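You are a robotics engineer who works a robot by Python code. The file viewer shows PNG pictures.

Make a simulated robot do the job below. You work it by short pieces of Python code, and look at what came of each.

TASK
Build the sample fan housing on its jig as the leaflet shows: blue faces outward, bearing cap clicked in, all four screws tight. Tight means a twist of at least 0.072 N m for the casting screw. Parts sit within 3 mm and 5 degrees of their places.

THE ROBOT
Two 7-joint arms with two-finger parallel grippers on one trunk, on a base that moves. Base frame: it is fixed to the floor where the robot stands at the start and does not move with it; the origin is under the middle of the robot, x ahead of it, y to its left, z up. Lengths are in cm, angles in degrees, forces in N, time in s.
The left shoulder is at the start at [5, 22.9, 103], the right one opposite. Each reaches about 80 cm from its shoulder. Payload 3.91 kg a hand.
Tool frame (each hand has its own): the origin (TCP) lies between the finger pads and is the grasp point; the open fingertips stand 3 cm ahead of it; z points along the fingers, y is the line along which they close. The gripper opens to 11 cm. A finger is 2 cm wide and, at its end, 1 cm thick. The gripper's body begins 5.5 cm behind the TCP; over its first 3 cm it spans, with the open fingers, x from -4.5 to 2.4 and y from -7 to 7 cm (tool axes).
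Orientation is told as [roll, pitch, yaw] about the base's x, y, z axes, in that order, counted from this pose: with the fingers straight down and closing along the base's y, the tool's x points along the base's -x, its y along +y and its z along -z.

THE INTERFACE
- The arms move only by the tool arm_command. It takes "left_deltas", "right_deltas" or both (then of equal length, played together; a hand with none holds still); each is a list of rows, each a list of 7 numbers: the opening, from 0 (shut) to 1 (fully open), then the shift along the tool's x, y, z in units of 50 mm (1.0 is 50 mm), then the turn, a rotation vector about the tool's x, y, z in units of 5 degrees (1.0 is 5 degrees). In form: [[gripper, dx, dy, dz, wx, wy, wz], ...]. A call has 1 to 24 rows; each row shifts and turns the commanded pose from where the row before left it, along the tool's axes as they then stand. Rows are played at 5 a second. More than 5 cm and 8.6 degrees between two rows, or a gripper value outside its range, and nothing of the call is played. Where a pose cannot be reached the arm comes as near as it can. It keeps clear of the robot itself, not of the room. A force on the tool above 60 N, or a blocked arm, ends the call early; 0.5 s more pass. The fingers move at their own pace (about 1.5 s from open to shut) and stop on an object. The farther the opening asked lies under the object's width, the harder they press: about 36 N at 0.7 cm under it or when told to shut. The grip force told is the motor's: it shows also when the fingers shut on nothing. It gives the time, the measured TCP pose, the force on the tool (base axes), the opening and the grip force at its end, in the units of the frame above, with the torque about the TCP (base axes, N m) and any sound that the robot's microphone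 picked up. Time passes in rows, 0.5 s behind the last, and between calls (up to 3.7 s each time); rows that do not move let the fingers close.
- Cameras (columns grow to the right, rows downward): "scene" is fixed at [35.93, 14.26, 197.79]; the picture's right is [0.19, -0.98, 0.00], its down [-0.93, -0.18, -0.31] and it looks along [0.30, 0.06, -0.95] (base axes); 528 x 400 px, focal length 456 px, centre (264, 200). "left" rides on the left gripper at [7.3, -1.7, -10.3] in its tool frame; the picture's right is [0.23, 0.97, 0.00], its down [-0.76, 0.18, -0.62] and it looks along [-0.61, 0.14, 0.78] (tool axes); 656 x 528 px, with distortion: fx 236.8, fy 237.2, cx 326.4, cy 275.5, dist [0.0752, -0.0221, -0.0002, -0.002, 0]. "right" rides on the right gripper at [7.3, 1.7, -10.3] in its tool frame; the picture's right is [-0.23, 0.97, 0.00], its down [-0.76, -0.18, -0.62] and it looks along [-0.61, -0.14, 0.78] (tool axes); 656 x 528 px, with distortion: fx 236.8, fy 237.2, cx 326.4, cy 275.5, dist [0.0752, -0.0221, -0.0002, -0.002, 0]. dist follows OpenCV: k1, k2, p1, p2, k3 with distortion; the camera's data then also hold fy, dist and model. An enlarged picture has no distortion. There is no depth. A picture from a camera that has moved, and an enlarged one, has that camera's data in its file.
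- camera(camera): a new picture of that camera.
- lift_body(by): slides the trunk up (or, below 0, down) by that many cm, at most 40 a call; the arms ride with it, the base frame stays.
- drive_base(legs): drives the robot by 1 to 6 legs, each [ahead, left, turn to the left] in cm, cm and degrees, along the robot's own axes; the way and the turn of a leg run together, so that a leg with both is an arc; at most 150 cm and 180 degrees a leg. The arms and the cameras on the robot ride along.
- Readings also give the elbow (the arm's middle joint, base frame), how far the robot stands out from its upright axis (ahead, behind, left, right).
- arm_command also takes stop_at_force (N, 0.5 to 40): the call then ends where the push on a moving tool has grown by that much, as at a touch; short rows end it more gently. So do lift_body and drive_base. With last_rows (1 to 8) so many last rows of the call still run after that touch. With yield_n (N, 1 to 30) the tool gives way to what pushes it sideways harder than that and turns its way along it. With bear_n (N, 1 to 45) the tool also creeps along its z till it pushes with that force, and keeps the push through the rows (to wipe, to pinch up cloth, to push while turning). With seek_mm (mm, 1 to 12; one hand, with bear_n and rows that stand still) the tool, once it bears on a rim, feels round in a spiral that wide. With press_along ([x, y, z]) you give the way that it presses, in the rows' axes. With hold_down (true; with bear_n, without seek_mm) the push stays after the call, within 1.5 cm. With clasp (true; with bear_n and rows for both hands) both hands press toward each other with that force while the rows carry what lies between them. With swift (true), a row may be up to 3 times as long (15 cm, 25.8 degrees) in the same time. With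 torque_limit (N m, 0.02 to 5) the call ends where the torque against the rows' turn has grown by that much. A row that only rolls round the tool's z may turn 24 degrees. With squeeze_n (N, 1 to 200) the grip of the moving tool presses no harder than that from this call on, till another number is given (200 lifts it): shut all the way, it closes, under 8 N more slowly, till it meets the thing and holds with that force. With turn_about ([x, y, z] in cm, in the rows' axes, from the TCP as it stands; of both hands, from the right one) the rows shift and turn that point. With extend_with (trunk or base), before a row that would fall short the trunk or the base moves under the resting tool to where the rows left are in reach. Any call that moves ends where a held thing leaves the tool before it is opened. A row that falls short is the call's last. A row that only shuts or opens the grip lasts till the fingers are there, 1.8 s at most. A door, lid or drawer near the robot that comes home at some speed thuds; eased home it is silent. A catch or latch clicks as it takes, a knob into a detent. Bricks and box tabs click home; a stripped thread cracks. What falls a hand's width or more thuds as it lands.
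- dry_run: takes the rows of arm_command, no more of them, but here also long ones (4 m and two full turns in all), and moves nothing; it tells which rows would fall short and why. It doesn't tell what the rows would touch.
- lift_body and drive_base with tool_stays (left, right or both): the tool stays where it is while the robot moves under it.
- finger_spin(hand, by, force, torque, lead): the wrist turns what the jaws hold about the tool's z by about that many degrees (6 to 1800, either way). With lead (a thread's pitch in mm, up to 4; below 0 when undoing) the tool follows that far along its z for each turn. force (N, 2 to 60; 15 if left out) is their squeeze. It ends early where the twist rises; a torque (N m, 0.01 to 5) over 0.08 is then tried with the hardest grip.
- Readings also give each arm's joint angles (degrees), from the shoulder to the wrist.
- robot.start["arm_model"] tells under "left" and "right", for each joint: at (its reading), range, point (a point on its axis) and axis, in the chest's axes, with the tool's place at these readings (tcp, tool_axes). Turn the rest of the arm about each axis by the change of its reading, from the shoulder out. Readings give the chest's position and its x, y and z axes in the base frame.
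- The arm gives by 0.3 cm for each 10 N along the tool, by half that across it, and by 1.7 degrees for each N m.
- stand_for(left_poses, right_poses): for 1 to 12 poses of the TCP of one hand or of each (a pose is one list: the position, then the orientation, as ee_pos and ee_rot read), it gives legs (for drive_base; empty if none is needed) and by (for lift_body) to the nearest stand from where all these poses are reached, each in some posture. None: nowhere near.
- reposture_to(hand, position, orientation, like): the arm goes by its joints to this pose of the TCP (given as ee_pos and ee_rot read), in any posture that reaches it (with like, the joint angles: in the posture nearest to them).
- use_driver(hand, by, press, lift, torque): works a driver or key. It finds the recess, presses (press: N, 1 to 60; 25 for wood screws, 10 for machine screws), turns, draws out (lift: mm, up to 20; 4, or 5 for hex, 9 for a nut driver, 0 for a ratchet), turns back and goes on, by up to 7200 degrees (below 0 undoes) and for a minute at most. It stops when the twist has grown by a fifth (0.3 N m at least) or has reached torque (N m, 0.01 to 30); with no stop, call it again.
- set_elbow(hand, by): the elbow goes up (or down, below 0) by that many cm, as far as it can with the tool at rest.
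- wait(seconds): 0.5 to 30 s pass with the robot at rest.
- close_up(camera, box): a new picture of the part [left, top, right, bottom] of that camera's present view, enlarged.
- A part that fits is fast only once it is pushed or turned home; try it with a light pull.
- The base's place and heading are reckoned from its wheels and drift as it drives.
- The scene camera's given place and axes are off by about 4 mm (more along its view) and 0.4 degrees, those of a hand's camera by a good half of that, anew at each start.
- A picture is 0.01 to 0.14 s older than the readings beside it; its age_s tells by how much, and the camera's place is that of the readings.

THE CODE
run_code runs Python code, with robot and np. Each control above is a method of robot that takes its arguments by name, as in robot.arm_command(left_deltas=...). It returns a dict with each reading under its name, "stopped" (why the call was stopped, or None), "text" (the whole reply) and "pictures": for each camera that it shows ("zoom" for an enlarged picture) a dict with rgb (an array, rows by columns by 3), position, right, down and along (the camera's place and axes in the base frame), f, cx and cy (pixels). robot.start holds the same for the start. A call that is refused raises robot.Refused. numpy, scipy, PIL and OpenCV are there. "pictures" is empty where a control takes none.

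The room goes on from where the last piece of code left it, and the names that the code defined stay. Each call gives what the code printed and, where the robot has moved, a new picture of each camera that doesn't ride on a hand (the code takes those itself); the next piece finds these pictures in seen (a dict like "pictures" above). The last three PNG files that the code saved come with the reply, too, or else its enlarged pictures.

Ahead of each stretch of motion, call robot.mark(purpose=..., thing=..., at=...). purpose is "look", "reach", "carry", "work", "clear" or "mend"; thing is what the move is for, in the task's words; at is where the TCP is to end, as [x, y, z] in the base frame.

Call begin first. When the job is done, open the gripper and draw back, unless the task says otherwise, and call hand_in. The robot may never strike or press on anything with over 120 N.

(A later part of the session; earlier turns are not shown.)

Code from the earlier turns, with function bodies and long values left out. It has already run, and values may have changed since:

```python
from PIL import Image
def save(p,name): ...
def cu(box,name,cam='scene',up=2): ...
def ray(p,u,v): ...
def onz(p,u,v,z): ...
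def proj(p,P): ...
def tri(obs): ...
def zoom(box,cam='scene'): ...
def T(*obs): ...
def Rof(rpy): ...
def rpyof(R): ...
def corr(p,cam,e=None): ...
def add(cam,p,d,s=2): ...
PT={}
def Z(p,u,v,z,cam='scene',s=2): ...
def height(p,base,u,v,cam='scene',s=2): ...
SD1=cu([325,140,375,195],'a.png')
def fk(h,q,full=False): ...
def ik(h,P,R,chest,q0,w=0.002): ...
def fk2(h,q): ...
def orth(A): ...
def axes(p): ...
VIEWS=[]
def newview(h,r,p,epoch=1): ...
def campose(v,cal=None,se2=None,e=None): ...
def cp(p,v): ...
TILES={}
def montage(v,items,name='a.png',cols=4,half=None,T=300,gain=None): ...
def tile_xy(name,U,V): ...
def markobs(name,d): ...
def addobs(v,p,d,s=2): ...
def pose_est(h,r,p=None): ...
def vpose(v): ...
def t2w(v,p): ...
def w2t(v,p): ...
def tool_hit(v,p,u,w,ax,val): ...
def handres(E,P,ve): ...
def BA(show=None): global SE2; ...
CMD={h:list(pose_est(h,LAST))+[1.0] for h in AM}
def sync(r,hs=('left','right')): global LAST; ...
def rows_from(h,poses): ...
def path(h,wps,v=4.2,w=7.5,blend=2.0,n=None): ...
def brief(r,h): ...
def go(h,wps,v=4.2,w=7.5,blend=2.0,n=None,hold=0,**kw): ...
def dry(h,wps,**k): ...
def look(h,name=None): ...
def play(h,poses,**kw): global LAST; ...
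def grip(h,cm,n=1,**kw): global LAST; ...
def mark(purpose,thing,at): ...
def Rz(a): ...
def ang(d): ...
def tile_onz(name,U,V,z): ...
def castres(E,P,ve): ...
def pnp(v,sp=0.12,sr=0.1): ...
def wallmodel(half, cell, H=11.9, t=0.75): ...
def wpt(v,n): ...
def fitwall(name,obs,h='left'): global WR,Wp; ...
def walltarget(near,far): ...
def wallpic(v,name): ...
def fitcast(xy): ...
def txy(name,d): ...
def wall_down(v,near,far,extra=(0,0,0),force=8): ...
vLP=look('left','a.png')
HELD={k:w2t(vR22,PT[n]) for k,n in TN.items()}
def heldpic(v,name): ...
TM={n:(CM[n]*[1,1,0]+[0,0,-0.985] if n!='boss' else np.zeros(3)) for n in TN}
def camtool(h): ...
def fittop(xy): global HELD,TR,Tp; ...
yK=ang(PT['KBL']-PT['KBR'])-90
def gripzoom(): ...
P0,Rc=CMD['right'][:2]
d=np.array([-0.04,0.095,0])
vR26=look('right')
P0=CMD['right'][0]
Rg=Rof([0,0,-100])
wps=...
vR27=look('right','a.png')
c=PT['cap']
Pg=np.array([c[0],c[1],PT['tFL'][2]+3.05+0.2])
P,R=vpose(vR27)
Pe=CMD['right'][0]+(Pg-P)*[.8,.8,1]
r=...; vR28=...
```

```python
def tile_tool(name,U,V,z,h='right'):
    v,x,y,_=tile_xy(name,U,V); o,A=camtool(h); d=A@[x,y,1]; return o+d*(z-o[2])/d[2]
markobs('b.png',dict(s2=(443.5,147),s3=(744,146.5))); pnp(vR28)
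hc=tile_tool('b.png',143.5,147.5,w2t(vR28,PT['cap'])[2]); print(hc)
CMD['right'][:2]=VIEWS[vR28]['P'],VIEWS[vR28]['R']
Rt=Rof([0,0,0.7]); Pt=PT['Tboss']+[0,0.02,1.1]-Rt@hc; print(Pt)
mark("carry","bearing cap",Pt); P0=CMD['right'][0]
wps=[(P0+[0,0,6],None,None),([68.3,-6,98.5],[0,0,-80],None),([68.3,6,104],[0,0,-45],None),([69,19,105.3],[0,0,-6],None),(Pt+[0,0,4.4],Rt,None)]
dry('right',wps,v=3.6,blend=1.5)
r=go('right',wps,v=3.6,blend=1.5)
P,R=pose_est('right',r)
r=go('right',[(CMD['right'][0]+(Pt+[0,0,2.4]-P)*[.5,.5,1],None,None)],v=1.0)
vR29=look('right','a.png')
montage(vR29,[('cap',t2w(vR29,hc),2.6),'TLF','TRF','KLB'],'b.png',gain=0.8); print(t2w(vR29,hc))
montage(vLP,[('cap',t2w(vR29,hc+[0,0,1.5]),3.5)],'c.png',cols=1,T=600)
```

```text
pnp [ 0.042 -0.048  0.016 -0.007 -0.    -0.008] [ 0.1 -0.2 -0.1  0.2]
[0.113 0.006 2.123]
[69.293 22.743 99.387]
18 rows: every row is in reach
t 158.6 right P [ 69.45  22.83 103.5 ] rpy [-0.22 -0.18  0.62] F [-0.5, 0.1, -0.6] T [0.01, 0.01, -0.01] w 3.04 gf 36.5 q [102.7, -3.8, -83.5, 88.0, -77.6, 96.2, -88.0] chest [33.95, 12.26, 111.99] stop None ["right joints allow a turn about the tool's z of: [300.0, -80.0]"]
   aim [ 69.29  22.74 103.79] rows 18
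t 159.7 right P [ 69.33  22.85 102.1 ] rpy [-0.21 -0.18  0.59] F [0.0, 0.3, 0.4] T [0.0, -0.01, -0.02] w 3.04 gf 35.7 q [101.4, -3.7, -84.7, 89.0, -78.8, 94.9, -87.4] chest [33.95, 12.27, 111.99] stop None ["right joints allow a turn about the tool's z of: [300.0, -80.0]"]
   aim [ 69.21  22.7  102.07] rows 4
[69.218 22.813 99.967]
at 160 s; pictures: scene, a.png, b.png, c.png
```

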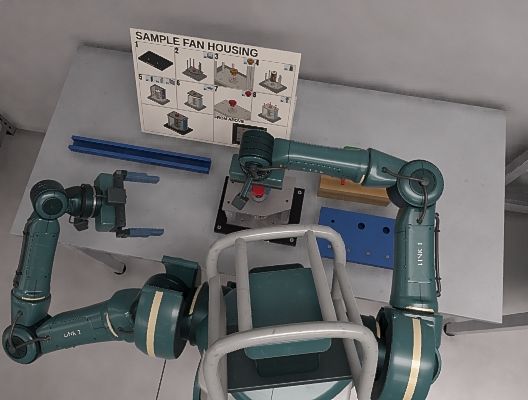

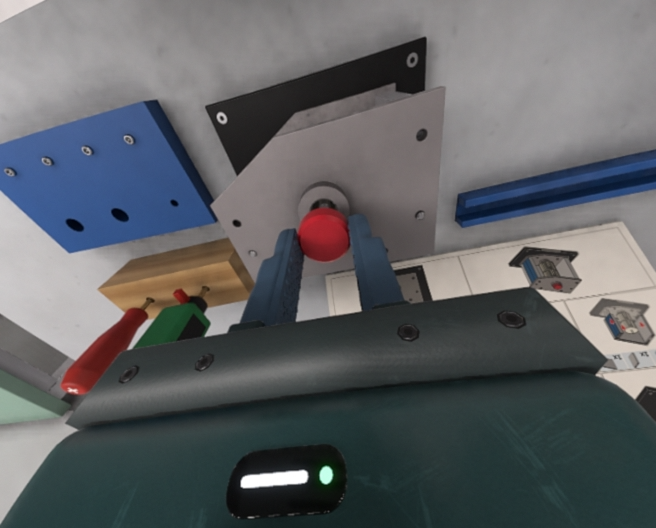

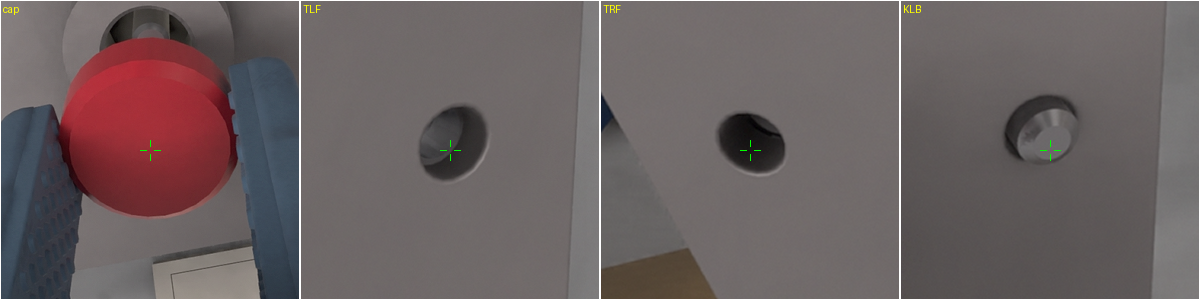

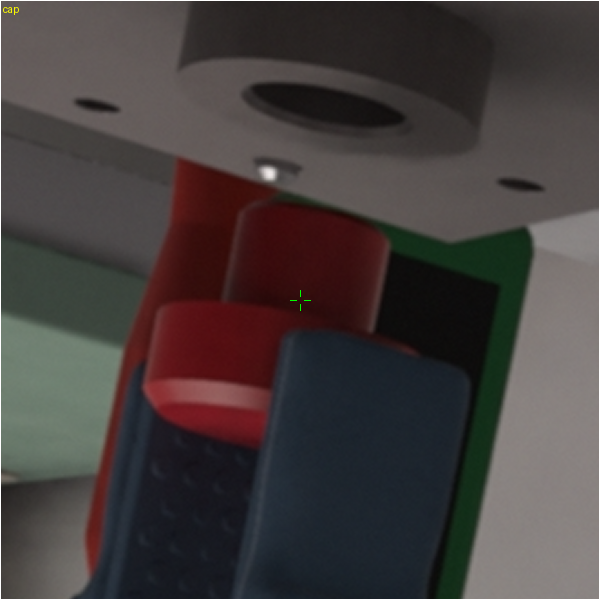

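```python
offs=[tile_onz('b.png',*uv,PT[n][2])-PT[n] for n,uv in dict(TLF=(454,143.5),TRF=(751,144),KLB=(1050,141)).items()]; print(offs)
off=np.mean(offs,0); d=PT['Tboss']+off+[0,0.02,1.1]-t2w(vR29,hc); print(d)
P0,Rc=CMD['right'][:2]; Pe=P0+d; h=-d[2]
r=play('right',[(Pe+[0,0,z],Rc,0) for z in [h-0.25,h-0.6,h-1.0,1.45,1.25,1.05,0.85,0.65,0.45,0.25,0.1,0]],stop_at_force=8)
vR30=look('right'); print(t2w(vR30,hc))
montage(vLP,[('cap',PT['Tboss']+[0,0,0.5],3.5)],'c.png',cols=1,T=600)
```

```text
[array([-0.05 ,  0.038,  0.   ]), array([-0.059,  0.039,  0.   ]), array([-0.099, -0.003,  0.   ])]
[-0.107 -0.041 -2.703]
t 162.3 right P [69.19 22.79 99.52] rpy [-0.02 -0.21  0.6 ] F [0.2, 0.8, 6.7] T [-0.02, 0.04, 0.03] w 3.04 gf 35.3 q [99.0, -3.3, -86.9, 90.7, -81.2, 92.5, -86.7] chest [33.92, 12.26, 112.0] stop None ["right joints allow a turn about the tool's z of: [290.0, -80.0]"]
   aim [69.11 22.66 99.37] rows 12
[69.085 22.754 97.405]
at 162 s; pictures: scene, c.png
```

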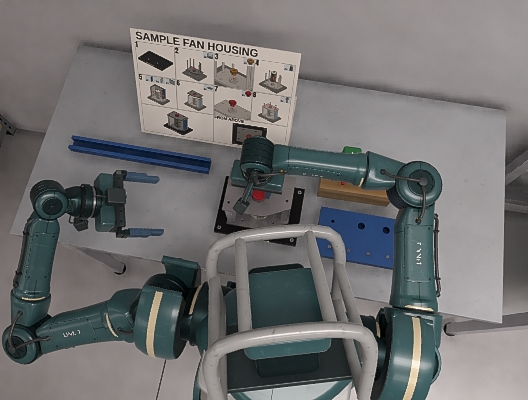

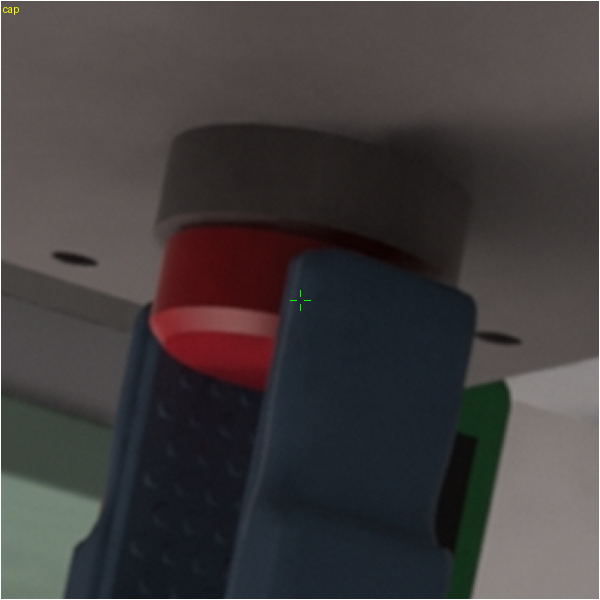

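```python
P0,Rc=CMD['right'][:2]; mark("work","bearing cap",P0)
r=play('right',[(P0-[0,0,z],Rc,0) for z in [0.15,0.3,0.45,0.6]])
print(r['text'].split('\n')[-3:])
vR31=look('right'); print(t2w(vR31,hc))
montage(vLP,[('cap',PT['Tboss']+[0,0,0.5],3.5)],'c.png',cols=1,T=600)
montage(vR31,[('cap',t2w(vR31,hc),2.6),'TLF','TRF','KLB'],'b.png',gain=0.8)
```

```text
t 163.3 right P [69.32 22.76 99.4 ] rpy [-0.09 -0.12  0.56] F [-2.0, -0.1, 17.3] T [-0.11, 0.12, -0.07] w 3.04 gf 36.0 q [98.9, -3.4, -87.0, 90.3, -81.2, 92.5, -86.9] chest [33.92, 12.18, 111.91] stop None ["right joints allow a turn about the tool's z of: [290.0, -80.0]", 'heard: snap']
   aim [69.11 22.66 98.77] rows 4
['chest position: [33.92, 12.18, 111.91]', 'chest axes: [[1.0, -0.0091, 0.0011], [0.0091, 1.0, 0.0004], [-0.0011, -0.0004, 1.0]]', 'heard: snap']
[69.17  22.785 97.28 ]
at 163 s; pictures: scene, c.png, b.png
```

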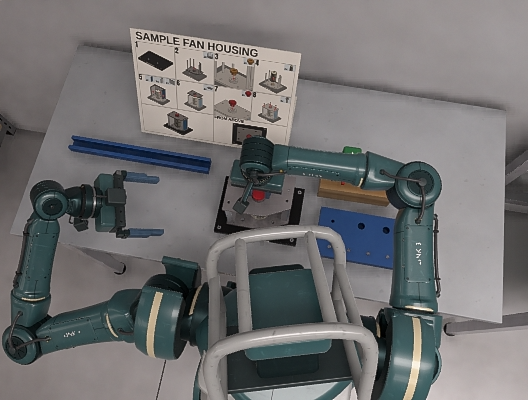

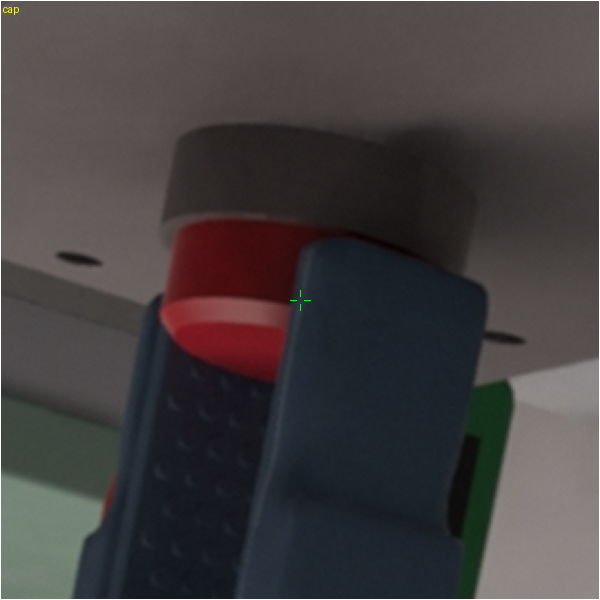

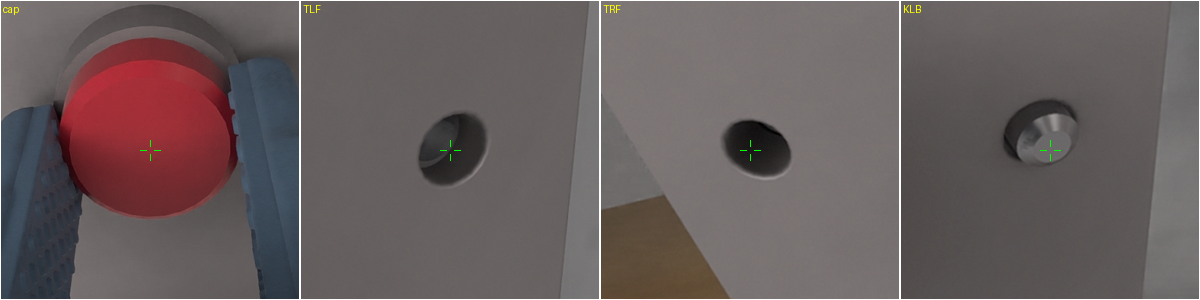

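```python
P0,Rc=CMD['right'][:2]
r=play('right',[(P0+[0,0,z],Rc,0) for z in [0.4,0.7,0.85,0.85,0.85,0.85]])
montage(vLP,[('cap',PT['Tboss']+[0,0,0.5],3.5)],'c.png',cols=1,T=600)
print(PT['edrv'])
ED=cu([290,185,375,270],'a.png','left')
```

```text
t 164.6 right P [69.36 22.75 99.46] rpy [-0.09 -0.1   0.61] F [-1.1, 3.6, -4.4] T [0.05, 0.04, -0.04] w 3.04 gf 35.9 q [99.0, -3.3, -86.9, 90.6, -81.1, 92.5, -86.8] chest [34.11, 12.21, 111.96] stop None ["right joints allow a turn about the tool's z of: [290.0, -80.0]"]
   aim [69.11 22.66 99.62] rows 6
[ 80.576   3.11  102.399]
at 165 s; pictures: scene, c.png, a.png
```

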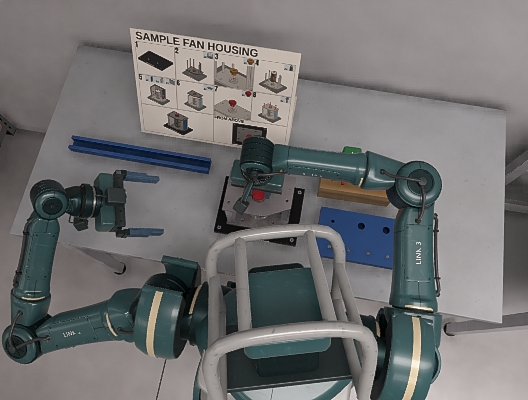

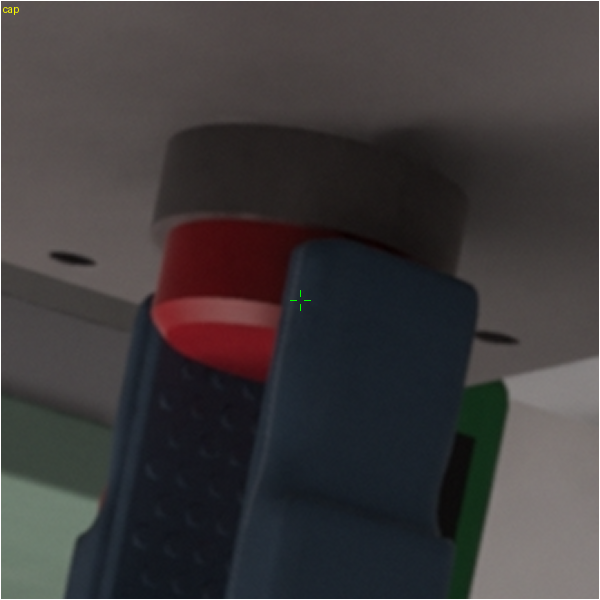

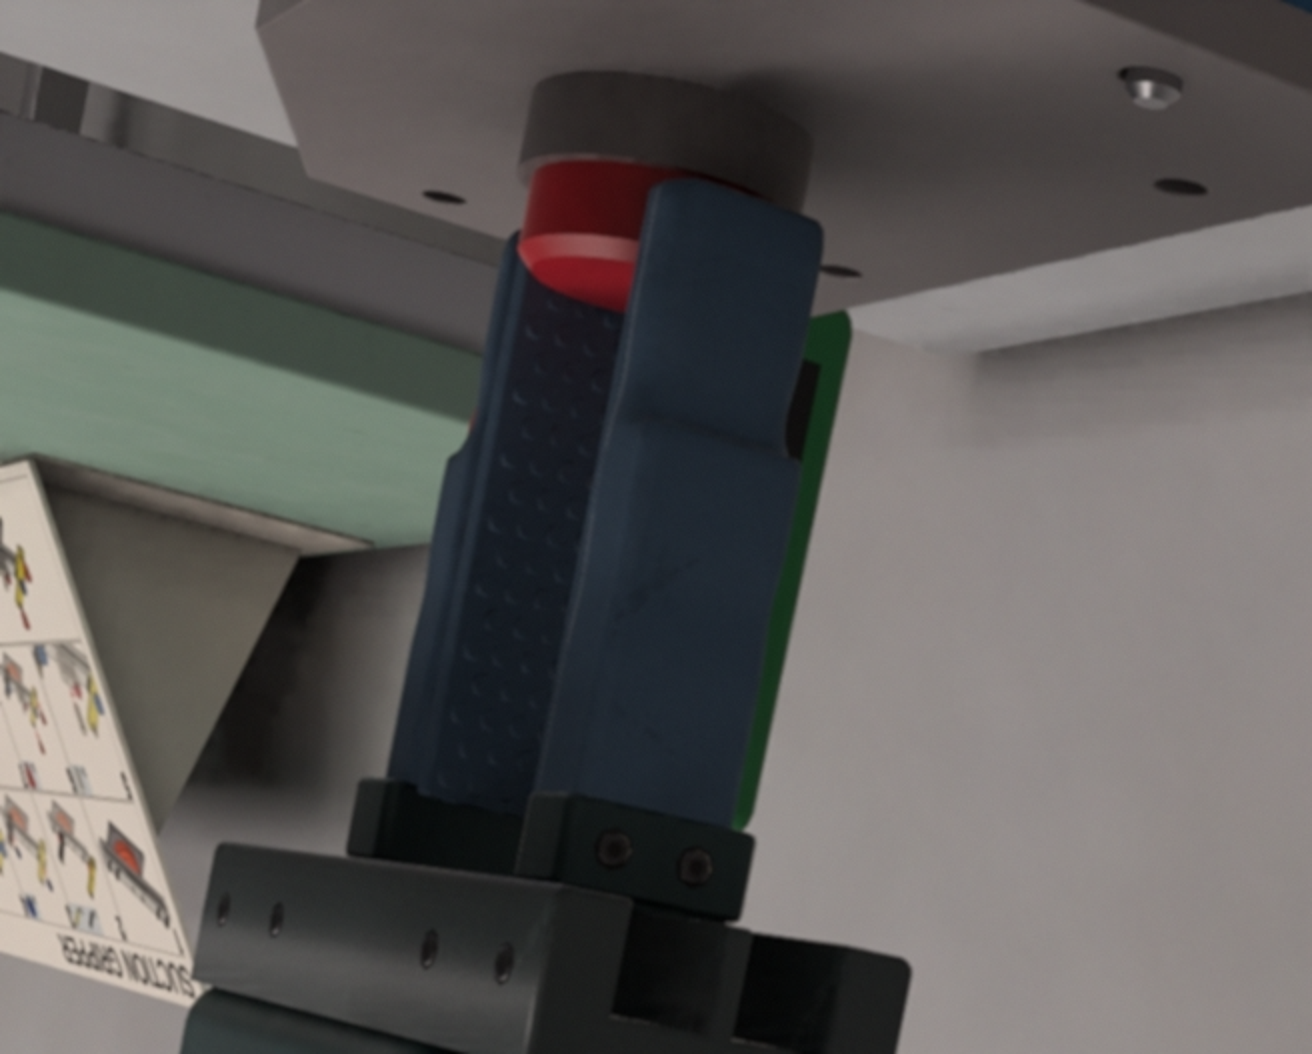

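```python
P0,Rc=CMD['right'][:2]; mark("clear","bearing cap",P0+[0,0,5])
r=play('right',[(P0+[0,0.05,-0.12],Rc,0),(P0+[0,0.05,-0.12],Rc,4.8/11)])
CMD['right'][:2]=pose_est('right',r); P0=CMD['right'][0]; Rg=Rof([0,0,2]); Pg=np.array([80.7,3.1,98.3])
mark("reach","electric driver",Pg)
wps=[(P0+[0,0,4.5],None,5.2),([74,15,108.5],Rg,6.4),([80,4,109.5],Rg,6.6),(Pg+[0,0,9],Rg,6.6)]
dry('right',wps+[(Pg,Rg,0),(Pg+[0,0,9],Rg,0),([63,3,105],Rg,0),([63,3,99],Rg,0),([63,5,115],Rg,0),([66.2,29.5,116],Rg,0),([66.2,29.5,111],Rg,0)])
r=go('right',wps,blend=1.2,v=3.6,hold=1)
vR32=look('right','a.png'); vLP=look('left')
montage(vR32,[('edrv',PT['edrv'],3.2),'mdrv','s1','s2'],'b.png')
ED=cu([290,185,375,270],'c.png','left')
```

```text
t 165.3 right P [69.25 22.61 99.55] rpy [-0.09 -0.08  0.61] F [-0.5, 0.0, -0.5] T [0.0, 0.01, 0.0] w 4.8 gf 0.1 q [99.0, -3.1, -86.8, 90.9, -81.0, 92.6, -86.7] chest [34.09, 12.18, 111.97] stop None ["right joints allow a turn about the tool's z of: [290.0, -80.0]"]
   aim [69.11 22.71 99.5 ] rows 2
31 rows: every row is in reach
t 167.9 right P [ 80.62   3.22 107.21] rpy [ 0.18 -0.11  1.91] F [-0.4, -0.4, -0.3] T [0.0, 0.04, 0.03] w 6.52 gf 0.1 q [104.9, 25.6, -84.5, 89.3, -76.5, 101.7, -116.7] chest [34.09, 12.18, 111.96] stop None ["right joints allow a turn about the tool's z of: [310.0, -50.0]"]
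   aim [ 80.7   3.1 107.3] rows 12
at 168 s; pictures: scene, a.png, b.png, c.png
```

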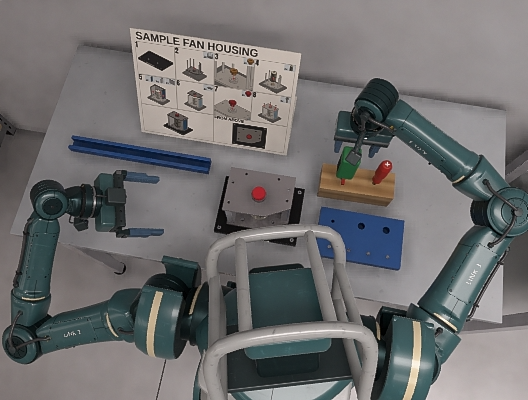

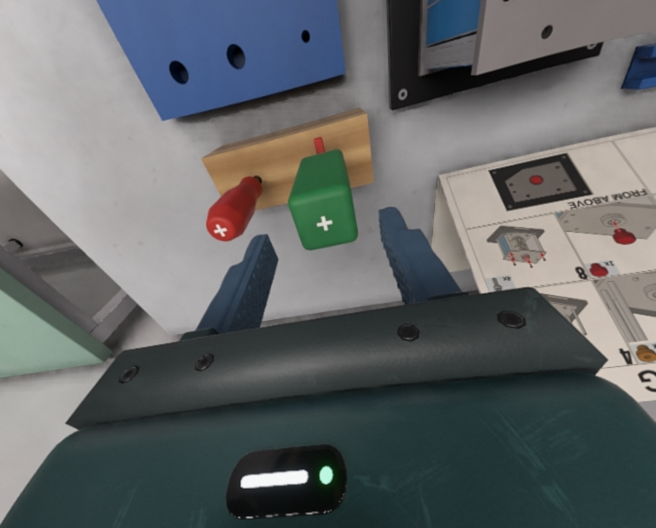

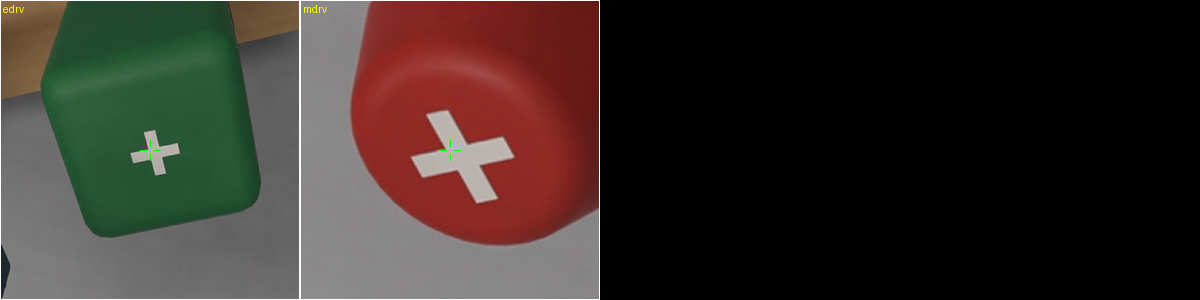

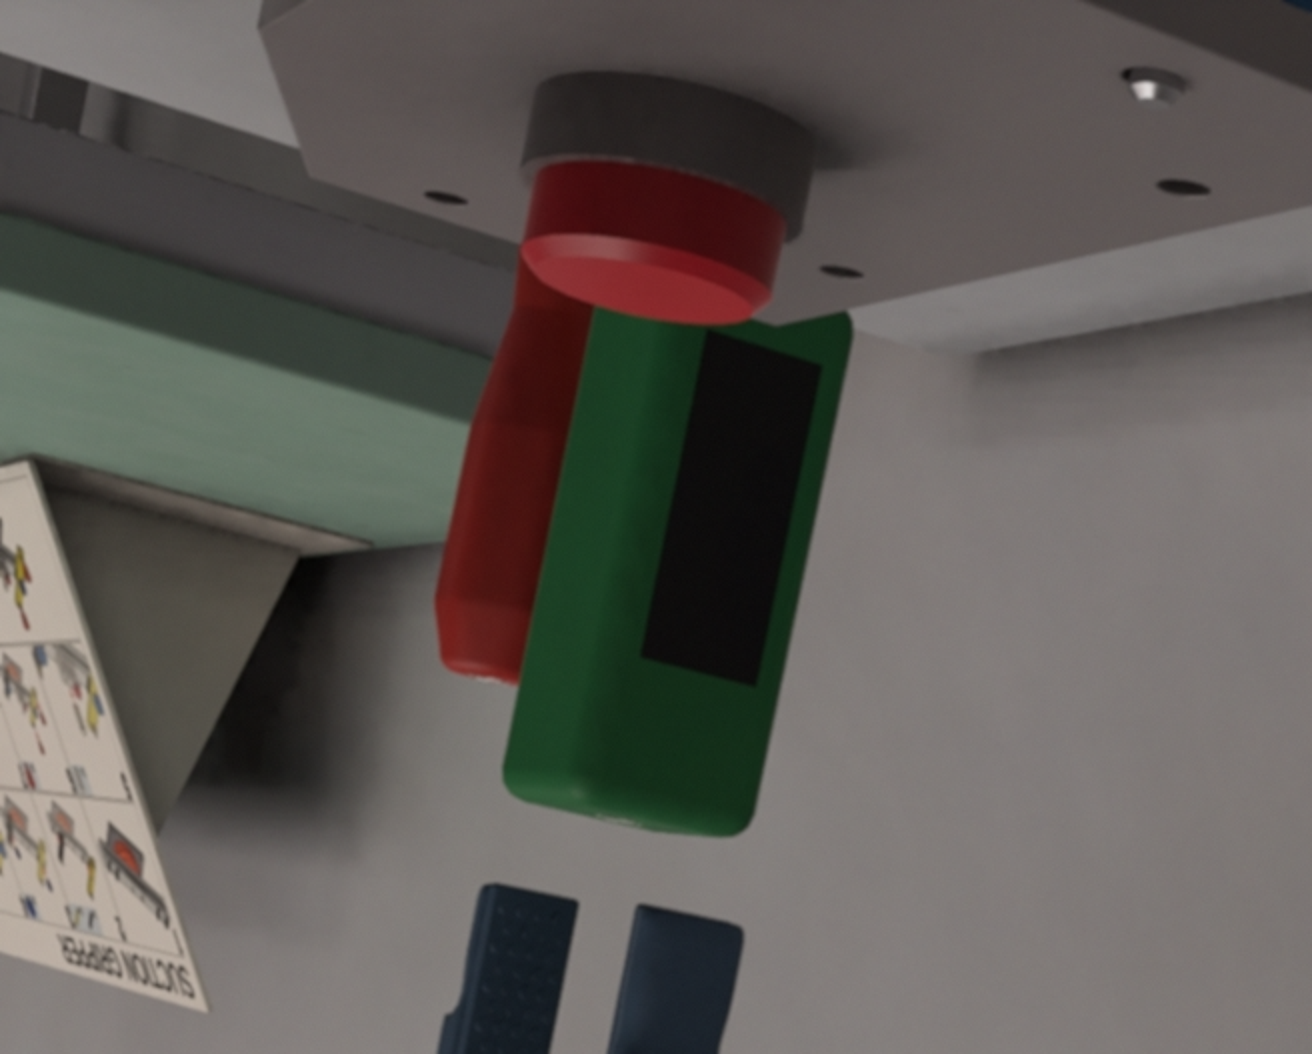

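```python
markobs('b.png',dict(edrv=(155,153.5),mdrv=(462.5,157.5))); addobs(vLP,ED,dict(edrv=(620,821),mdrv=(490,680)))
montage(vLP,['jFL','jBL','jFR','s1','TLF','TBL','TBR','TRF'],'c.png',gain=0.8)
DZ=cu([270,125,380,255],'a.png','right')
```

```text
at 168 s; pictures: c.png, a.png
```

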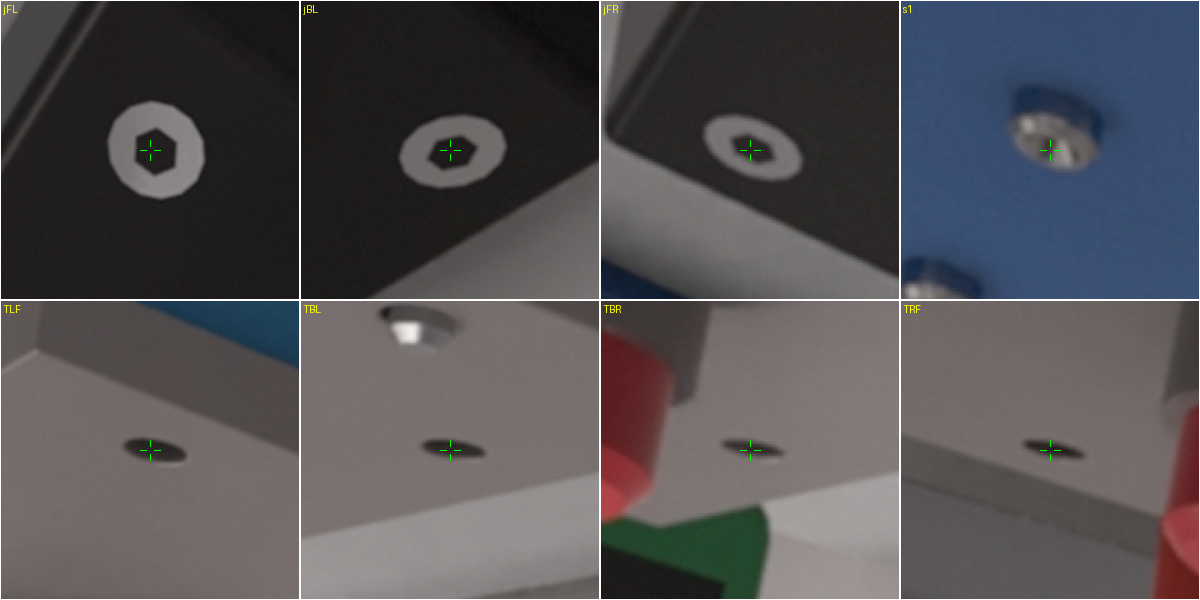

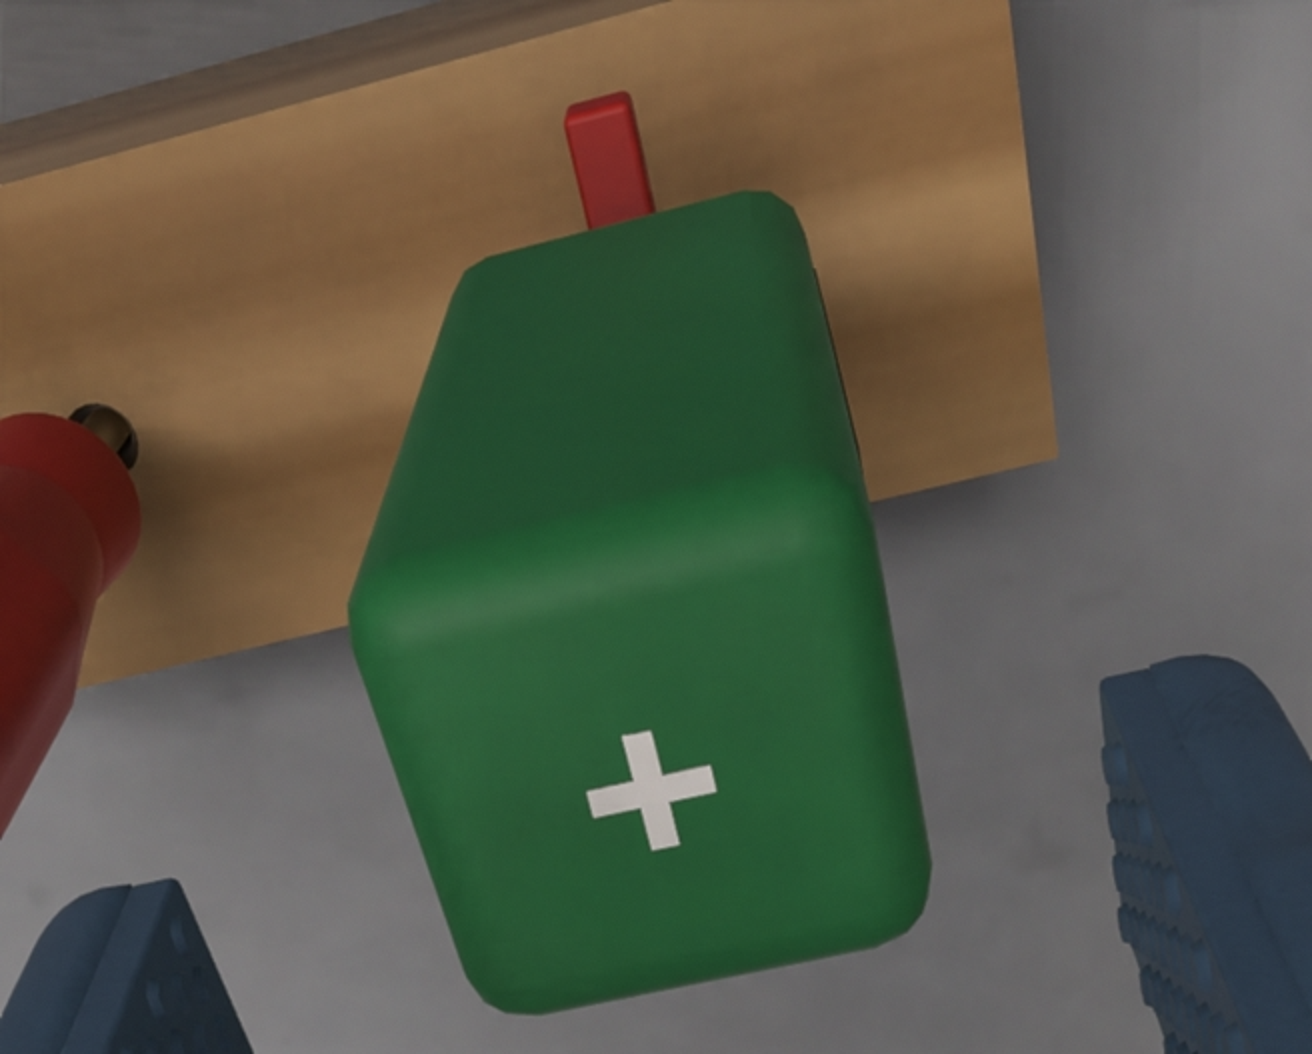

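```python
markobs('c.png',dict(jFL=(156,150.5),jBL=(452.5,151.5),jFR=(753,148),s1=(1053,147)))
addobs(vR32,DZ,dict(edrv=(651,792),bar=(598,113))); addobs(0,SD1,dict(bar=(425,639))); PT['bar']=np.array([77,3,91.])
BA(['edrv','mdrv','bar']); e=PT['edrv']
q=cp(DZ,vR32); a,b=[onz(q,u/2,w/2,e[2]-0.15) for u,w in [(540,1014),(876,946)]]; print('yaw',ang(b-a)-90)
a,b=[onz(q,u/2,w/2,e[2]) for u,w in [(590,805),(714,778)]]; print('yaw',ang(b-a)-90)
q=cp(ED,vLP)
for u,w in [(706,330),(822,366),(756,687),(641,658)]:
    o,d=ray(q,u/2,w/2); n=Rz(2)@[0,1,0]; X=o+d*((e-o)@n+2.12)/(d@n); print(Rz(-2)@(X-e))
print(Rz(-2)@(PT['bar']-e))
```

```text
cost 75.6 n 232 {'scene': array([-0.201,  0.204, -0.361,  0.281, -0.377, -0.084]), 'left': array([-0.097, -0.096, -0.571, -0.024, -0.184, -0.271]), 'right': array([ 0.066, -0.049,  0.531, -0.146,  0.086, -0.036])} [-0.467 -0.164 -0.011] sd [0.009 0.026 0.029 0.029 0.025 0.025 0.009 0.026 0.027 0.033 0.03  0.024]
outliers []
edrv [ 80.472   3.152 102.603] [0.03 0.02 0.05]
mdrv [80.968 -5.522 99.595] [0.03 0.03 0.06]
bar [77.538  3.098 91.111] [0.05 0.03 0.17]
yaw 2.0182758011587936
yaw 2.074601776990278
[-1.236  2.12  -9.391]
[ 1.373  2.12  -9.389]
[ 1.322  2.12  -3.018]
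[-1.249  2.12  -3.019]
[ -2.935   0.049 -11.492]
at 168 s; pictures: none, as the robot has not moved
```

```python
Pg=np.array([e[0]+0.03,e[1],98.0]); P,R=vpose(vR32); Pe=CMD['right'][0]+(Pg-P)*[.85,.85,1]
r=go('right',[(Pe,None,5.8)],v=2.4,hold=1)
P,R=pose_est('right',r); d=(Pg-P)*[.7,.7,0]; Rc=CMD['right'][1]
r=play('right',[(Pe+d,Rc,5.2/11),(Pe+d,Rc,0)],squeeze_n=200)
vR33=look('right'); DHOME=vpose(vR33); he=w2t(vR33,PT['edrv']); print(he)
DREF=zoom([255,130,395,330],'right')
if abs(r['right_width']-4.2)<0.4:
    s=PT['s1']; mark("carry","electric driver",[s[0],s[1],100])
    P0=CMD['right'][0]
    r=go('right',[(P0+[0,0,9.5],None,None),([74,3.2,108],None,None),([s[0]+0.5,s[1],105],None,None),([s[0],s[1],103.3],None,None)],v=2.6,blend=1.0,hold=1)
    vR34=look('right','a.png')
    LZ=cu([235,110,335,215],'b.png','left'); SZ=cu([300,190,370,260],'c.png')
```

```text
t 169.7 right P [80.55  3.16 98.07] rpy [ 0.07 -0.1   1.9 ] F [0.0, 0.4, -0.4] T [-0.03, 0.0, -0.02] w 5.9 gf 0.1 q [97.3, 27.4, -90.3, 94.3, -83.4, 92.5, -115.4] chest [33.87, 12.14, 111.87] stop None ["right joints allow a turn about the tool's z of: [290.0, -50.0]"]
   aim [80.71  3.09 98.07] rows 8
t 171.2 right P [80.57  3.15 98.06] rpy [ 0.2  -0.1   1.91] F [0.6, 0.9, -0.4] T [0.04, -0.03, 0.01] w 4.18 gf 36.6 q [97.2, 27.5, -90.2, 94.3, -83.4, 92.4, -115.5] chest [33.87, 12.15, 111.87] stop None ["right joints allow a turn about the tool's z of: [290.0, -50.0]"]
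   aim [80.67  3.09 98.07] rows 2
[ 0.097 -0.007 -4.554]
t 174.6 right P [ 63.16   3.45 103.11] rpy [0.09 0.11 1.95] F [0.6, -0.6, -2.4] T [0.0, -0.01, 0.01] w 4.18 gf 35.8 q [105.8, 33.8, -83.1, 128.7, -69.8, 93.7, -86.0] chest [33.91, 12.27, 111.88] stop None ["right joints allow a turn about the tool's z of: [310.0, -90.0]"]
   aim [ 63.08   3.26 103.3 ] rows 15
at 175 s; pictures: scene, a.png, b.png, c.png
```

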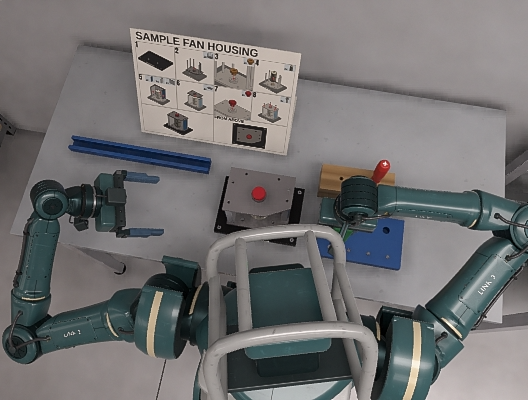

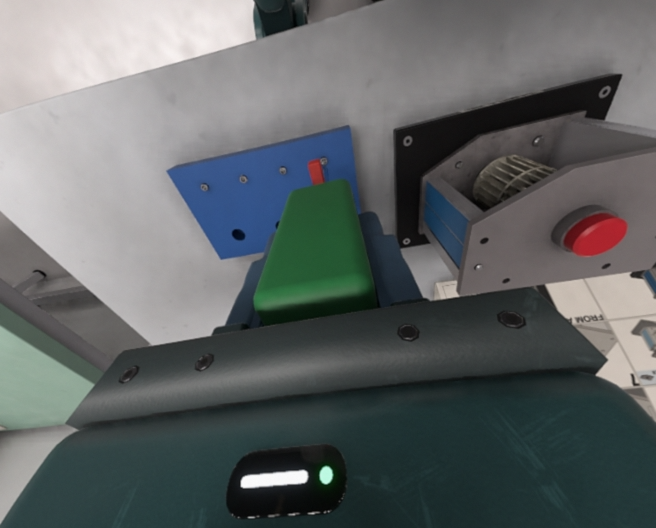

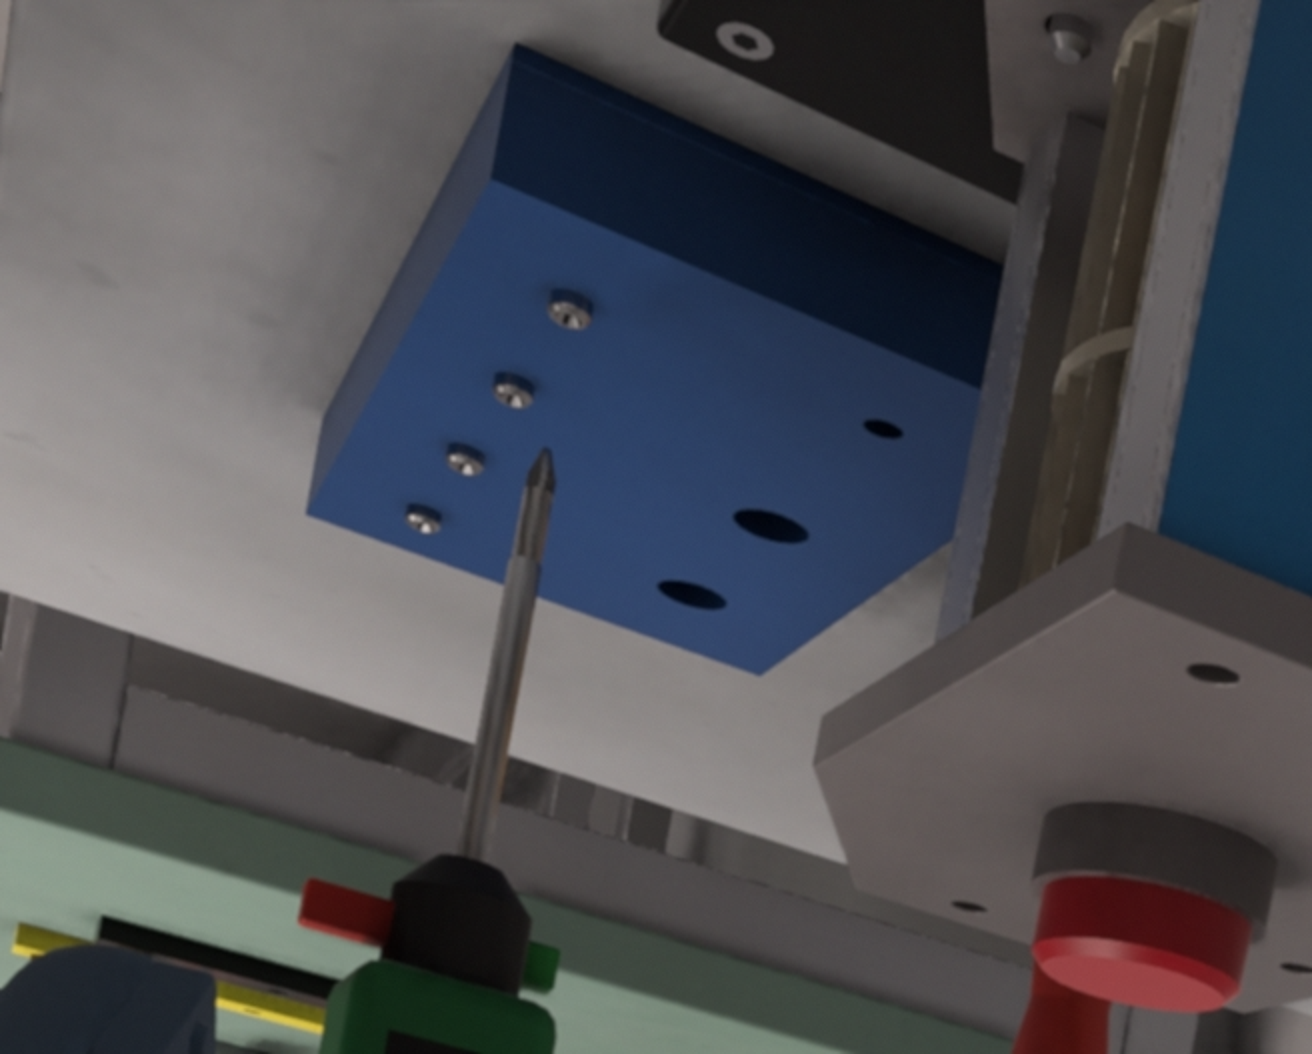

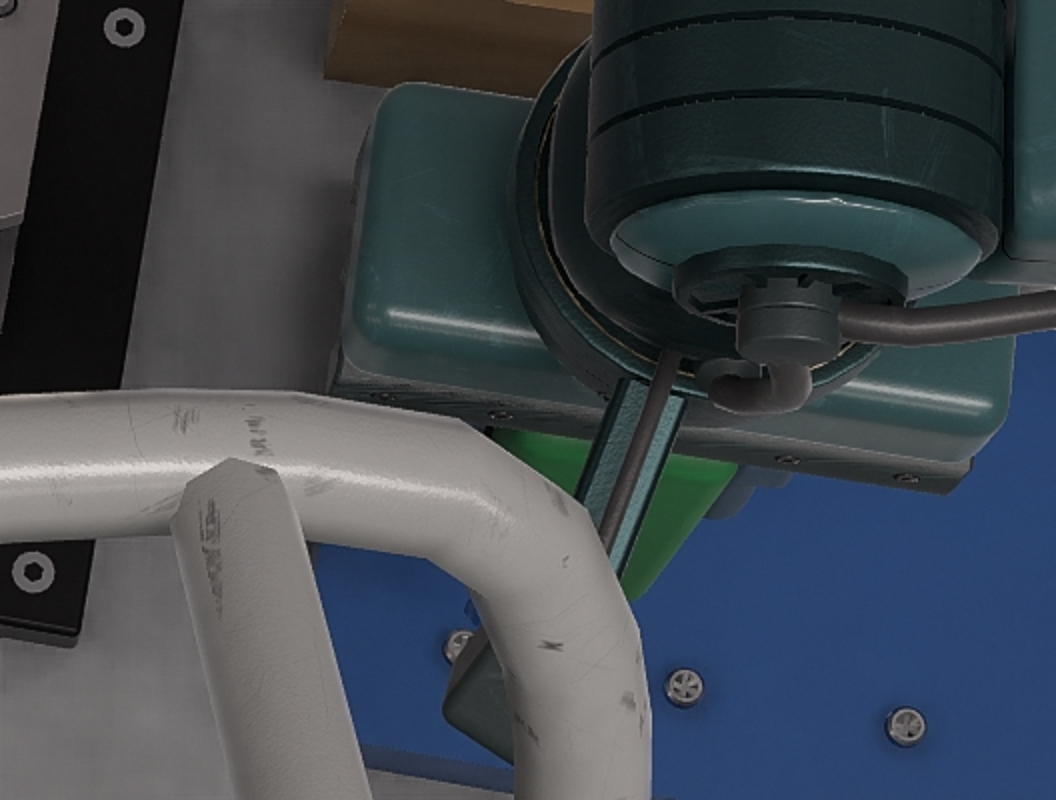

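```python
montage(vR34,['s2','s3','s4','jFR','jBR','jFL','s1',('tip',t2w(vR34,[0.1,0,17.3]))],'a.png')
o,d=ray(cp(LZ,vLP),546/2,448/2); P,R=vpose(vR34); o=R.T@(o-P); d=R.T@d; print(o-d*o[1]/d[1])
o,d=ray(cp(LZ,vLP),475/2,857/2); o=R.T@(o-P); d=R.T@d; print(o-d*o[1]/d[1])
print(proj(cp(LZ,vLP),PT['s1'])*2)
DN=zoom([255,130,395,330],'right'); Image.fromarray(np.hstack([DREF['rgb'],DN['rgb']])).save('c.png')
```

```text
[ 0.051  0.    17.412]
[-0.002  0.     9.006]
[568.695 317.331]
at 175 s; pictures: a.png, c.png
```

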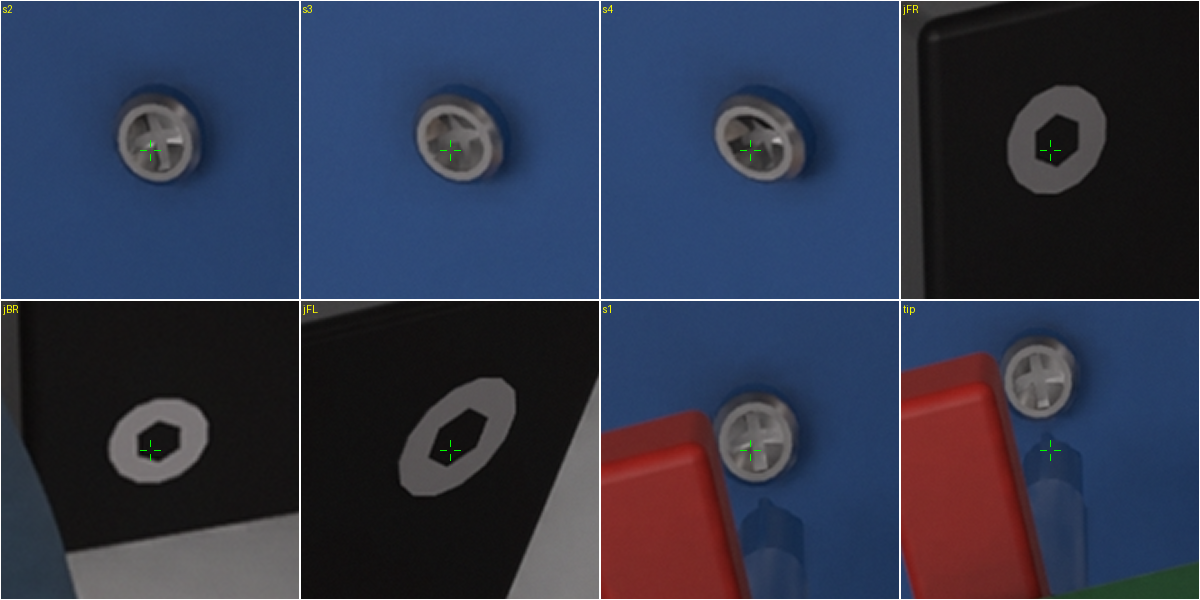

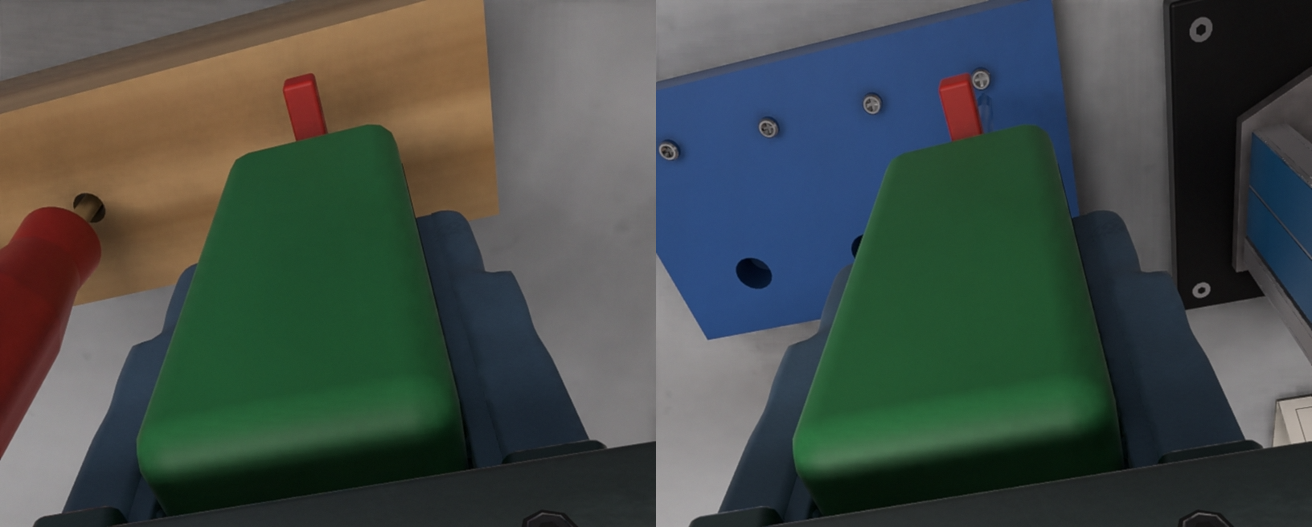

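```python
markobs('a.png',dict(s2=(156,142.5),s3=(454.5,143),s4=(753,143),jFR=(1056.5,140),jBR=(158.5,441),jFL=(458,437.5),s1=(755.5,442))); pnp(vR34)
v,x,y,_=tile_xy('a.png',1047,434); o1,A=campose(v); d1=A@[x,y,1]; d1/=np.linalg.norm(d1); o2,d2=ray(cp(LZ,vLP),546/2,448/2)
def meet(rs):
    A=sum(np.eye(3)-np.outer(d,d) for o,d in rs); b=sum((np.eye(3)-np.outer(d,d))@o for o,d in rs); X=np.linalg.solve(A,b); return X,[np.linalg.norm(np.cross(X-o,d)).round(3) for o,d in rs]
X,er=meet([(o1,d1),(o2,d2)]); TIP=w2t(vR34,X); print(X,er,TIP,PT['s1'])
d=PT['s1']+[0,0,0.6]-X
mark("reach","screw 1",CMD['right'][0]+d)
r=go('right',[(CMD['right'][0]+d,None,None)],v=0.9)
vR35=look('right'); print(t2w(vR35,TIP)-PT['s1'])
def tippic(v,P,name='a.png',s=1.3):
    montage(v,[('right',P,s)],'t1.png',cols=1,T=400,gain=0.8); montage(vLP,[('left',P,s)],'t2.png',cols=1,T=400,gain=0.8)
    im=Image.new('RGB',(800,400)); im.paste(Image.open('t1.png'),(0,0)); im.paste(Image.open('t2.png'),(400,0))
    import os; os.remove('t1.png'); os.remove('t2.png'); im.save(name); TILES[name]=(TILES['t1.png'][0]+TILES['t2.png'][0],2,400)
tippic(vR35,PT['s1'])
```

```text
pnp [ 0.06  -0.093  0.012  0.06  -0.01  -0.044] [-0.6 -0.2 -0.  -0.1  0.6  0.4  0.1  0.1 -0.6  0.2  0.2  0.1  0.2 -0.4]
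[63.022  3.385 85.685] [np.float64(0.056), np.float64(0.056)] [ 0.154 -0.002 17.465] [63.081  3.259 82.982]
t 175.9 right P [ 63.23   3.26 100.94] rpy [0.11 0.11 1.96] F [0.1, -0.6, -3.4] T [0.01, 0.0, 0.02] w 4.18 gf 35.5 q [103.3, 34.2, -85.1, 130.2, -73.5, 92.1, -85.6] chest [33.91, 12.26, 111.88] stop None ["right joints allow a turn about the tool's z of: [310.0, -90.0]"]
   aim [ 63.14   3.13 101.2 ] rows 5
[-0.036  0.004  0.499]
at 176 s; pictures: scene, a.png
```

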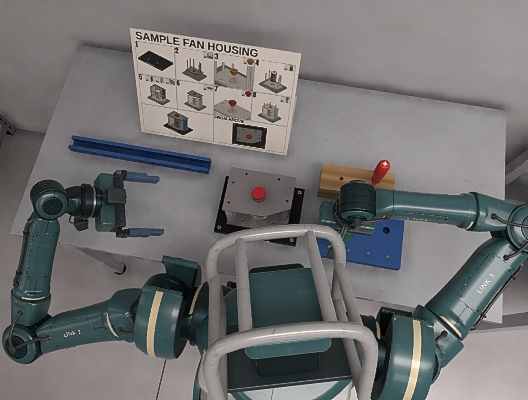

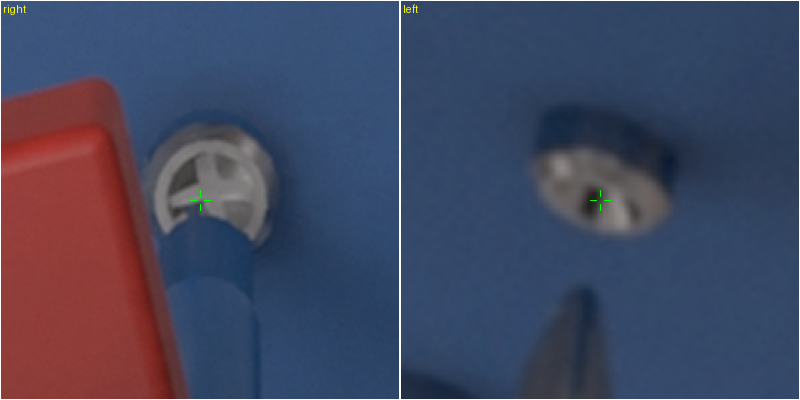

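```python
mark("work","screw 1",CMD['right'][0]+[0,0,1])
r=robot.use_driver(hand='right',by=360,press=6,lift=20); sync(r,['right']); brief(r,'right')
vR36=look('right'); print(t2w(vR36,TIP)-PT['s1'])
tippic(vR36,PT['s1']+[0,0,0.8],s=2.2)
```

```text
t 284.4 right P [ 62.99   3.44 104.26] rpy [  0.31  -0.53 -63.9 ] F [-0.3, -0.4, -3.5] T [-0.04, -0.02, 0.0] w 4.18 gf 36.1 q [107.5, 33.4, -82.2, 128.4, -68.2, 94.7, -19.8] chest [33.91, 12.26, 111.88] stop nothing hangs on the bit ['turned: 0.0', 'stopped: nothing hangs on the bit']
[0.011 0.172 3.826]
at 284 s; pictures: scene, a.png
```

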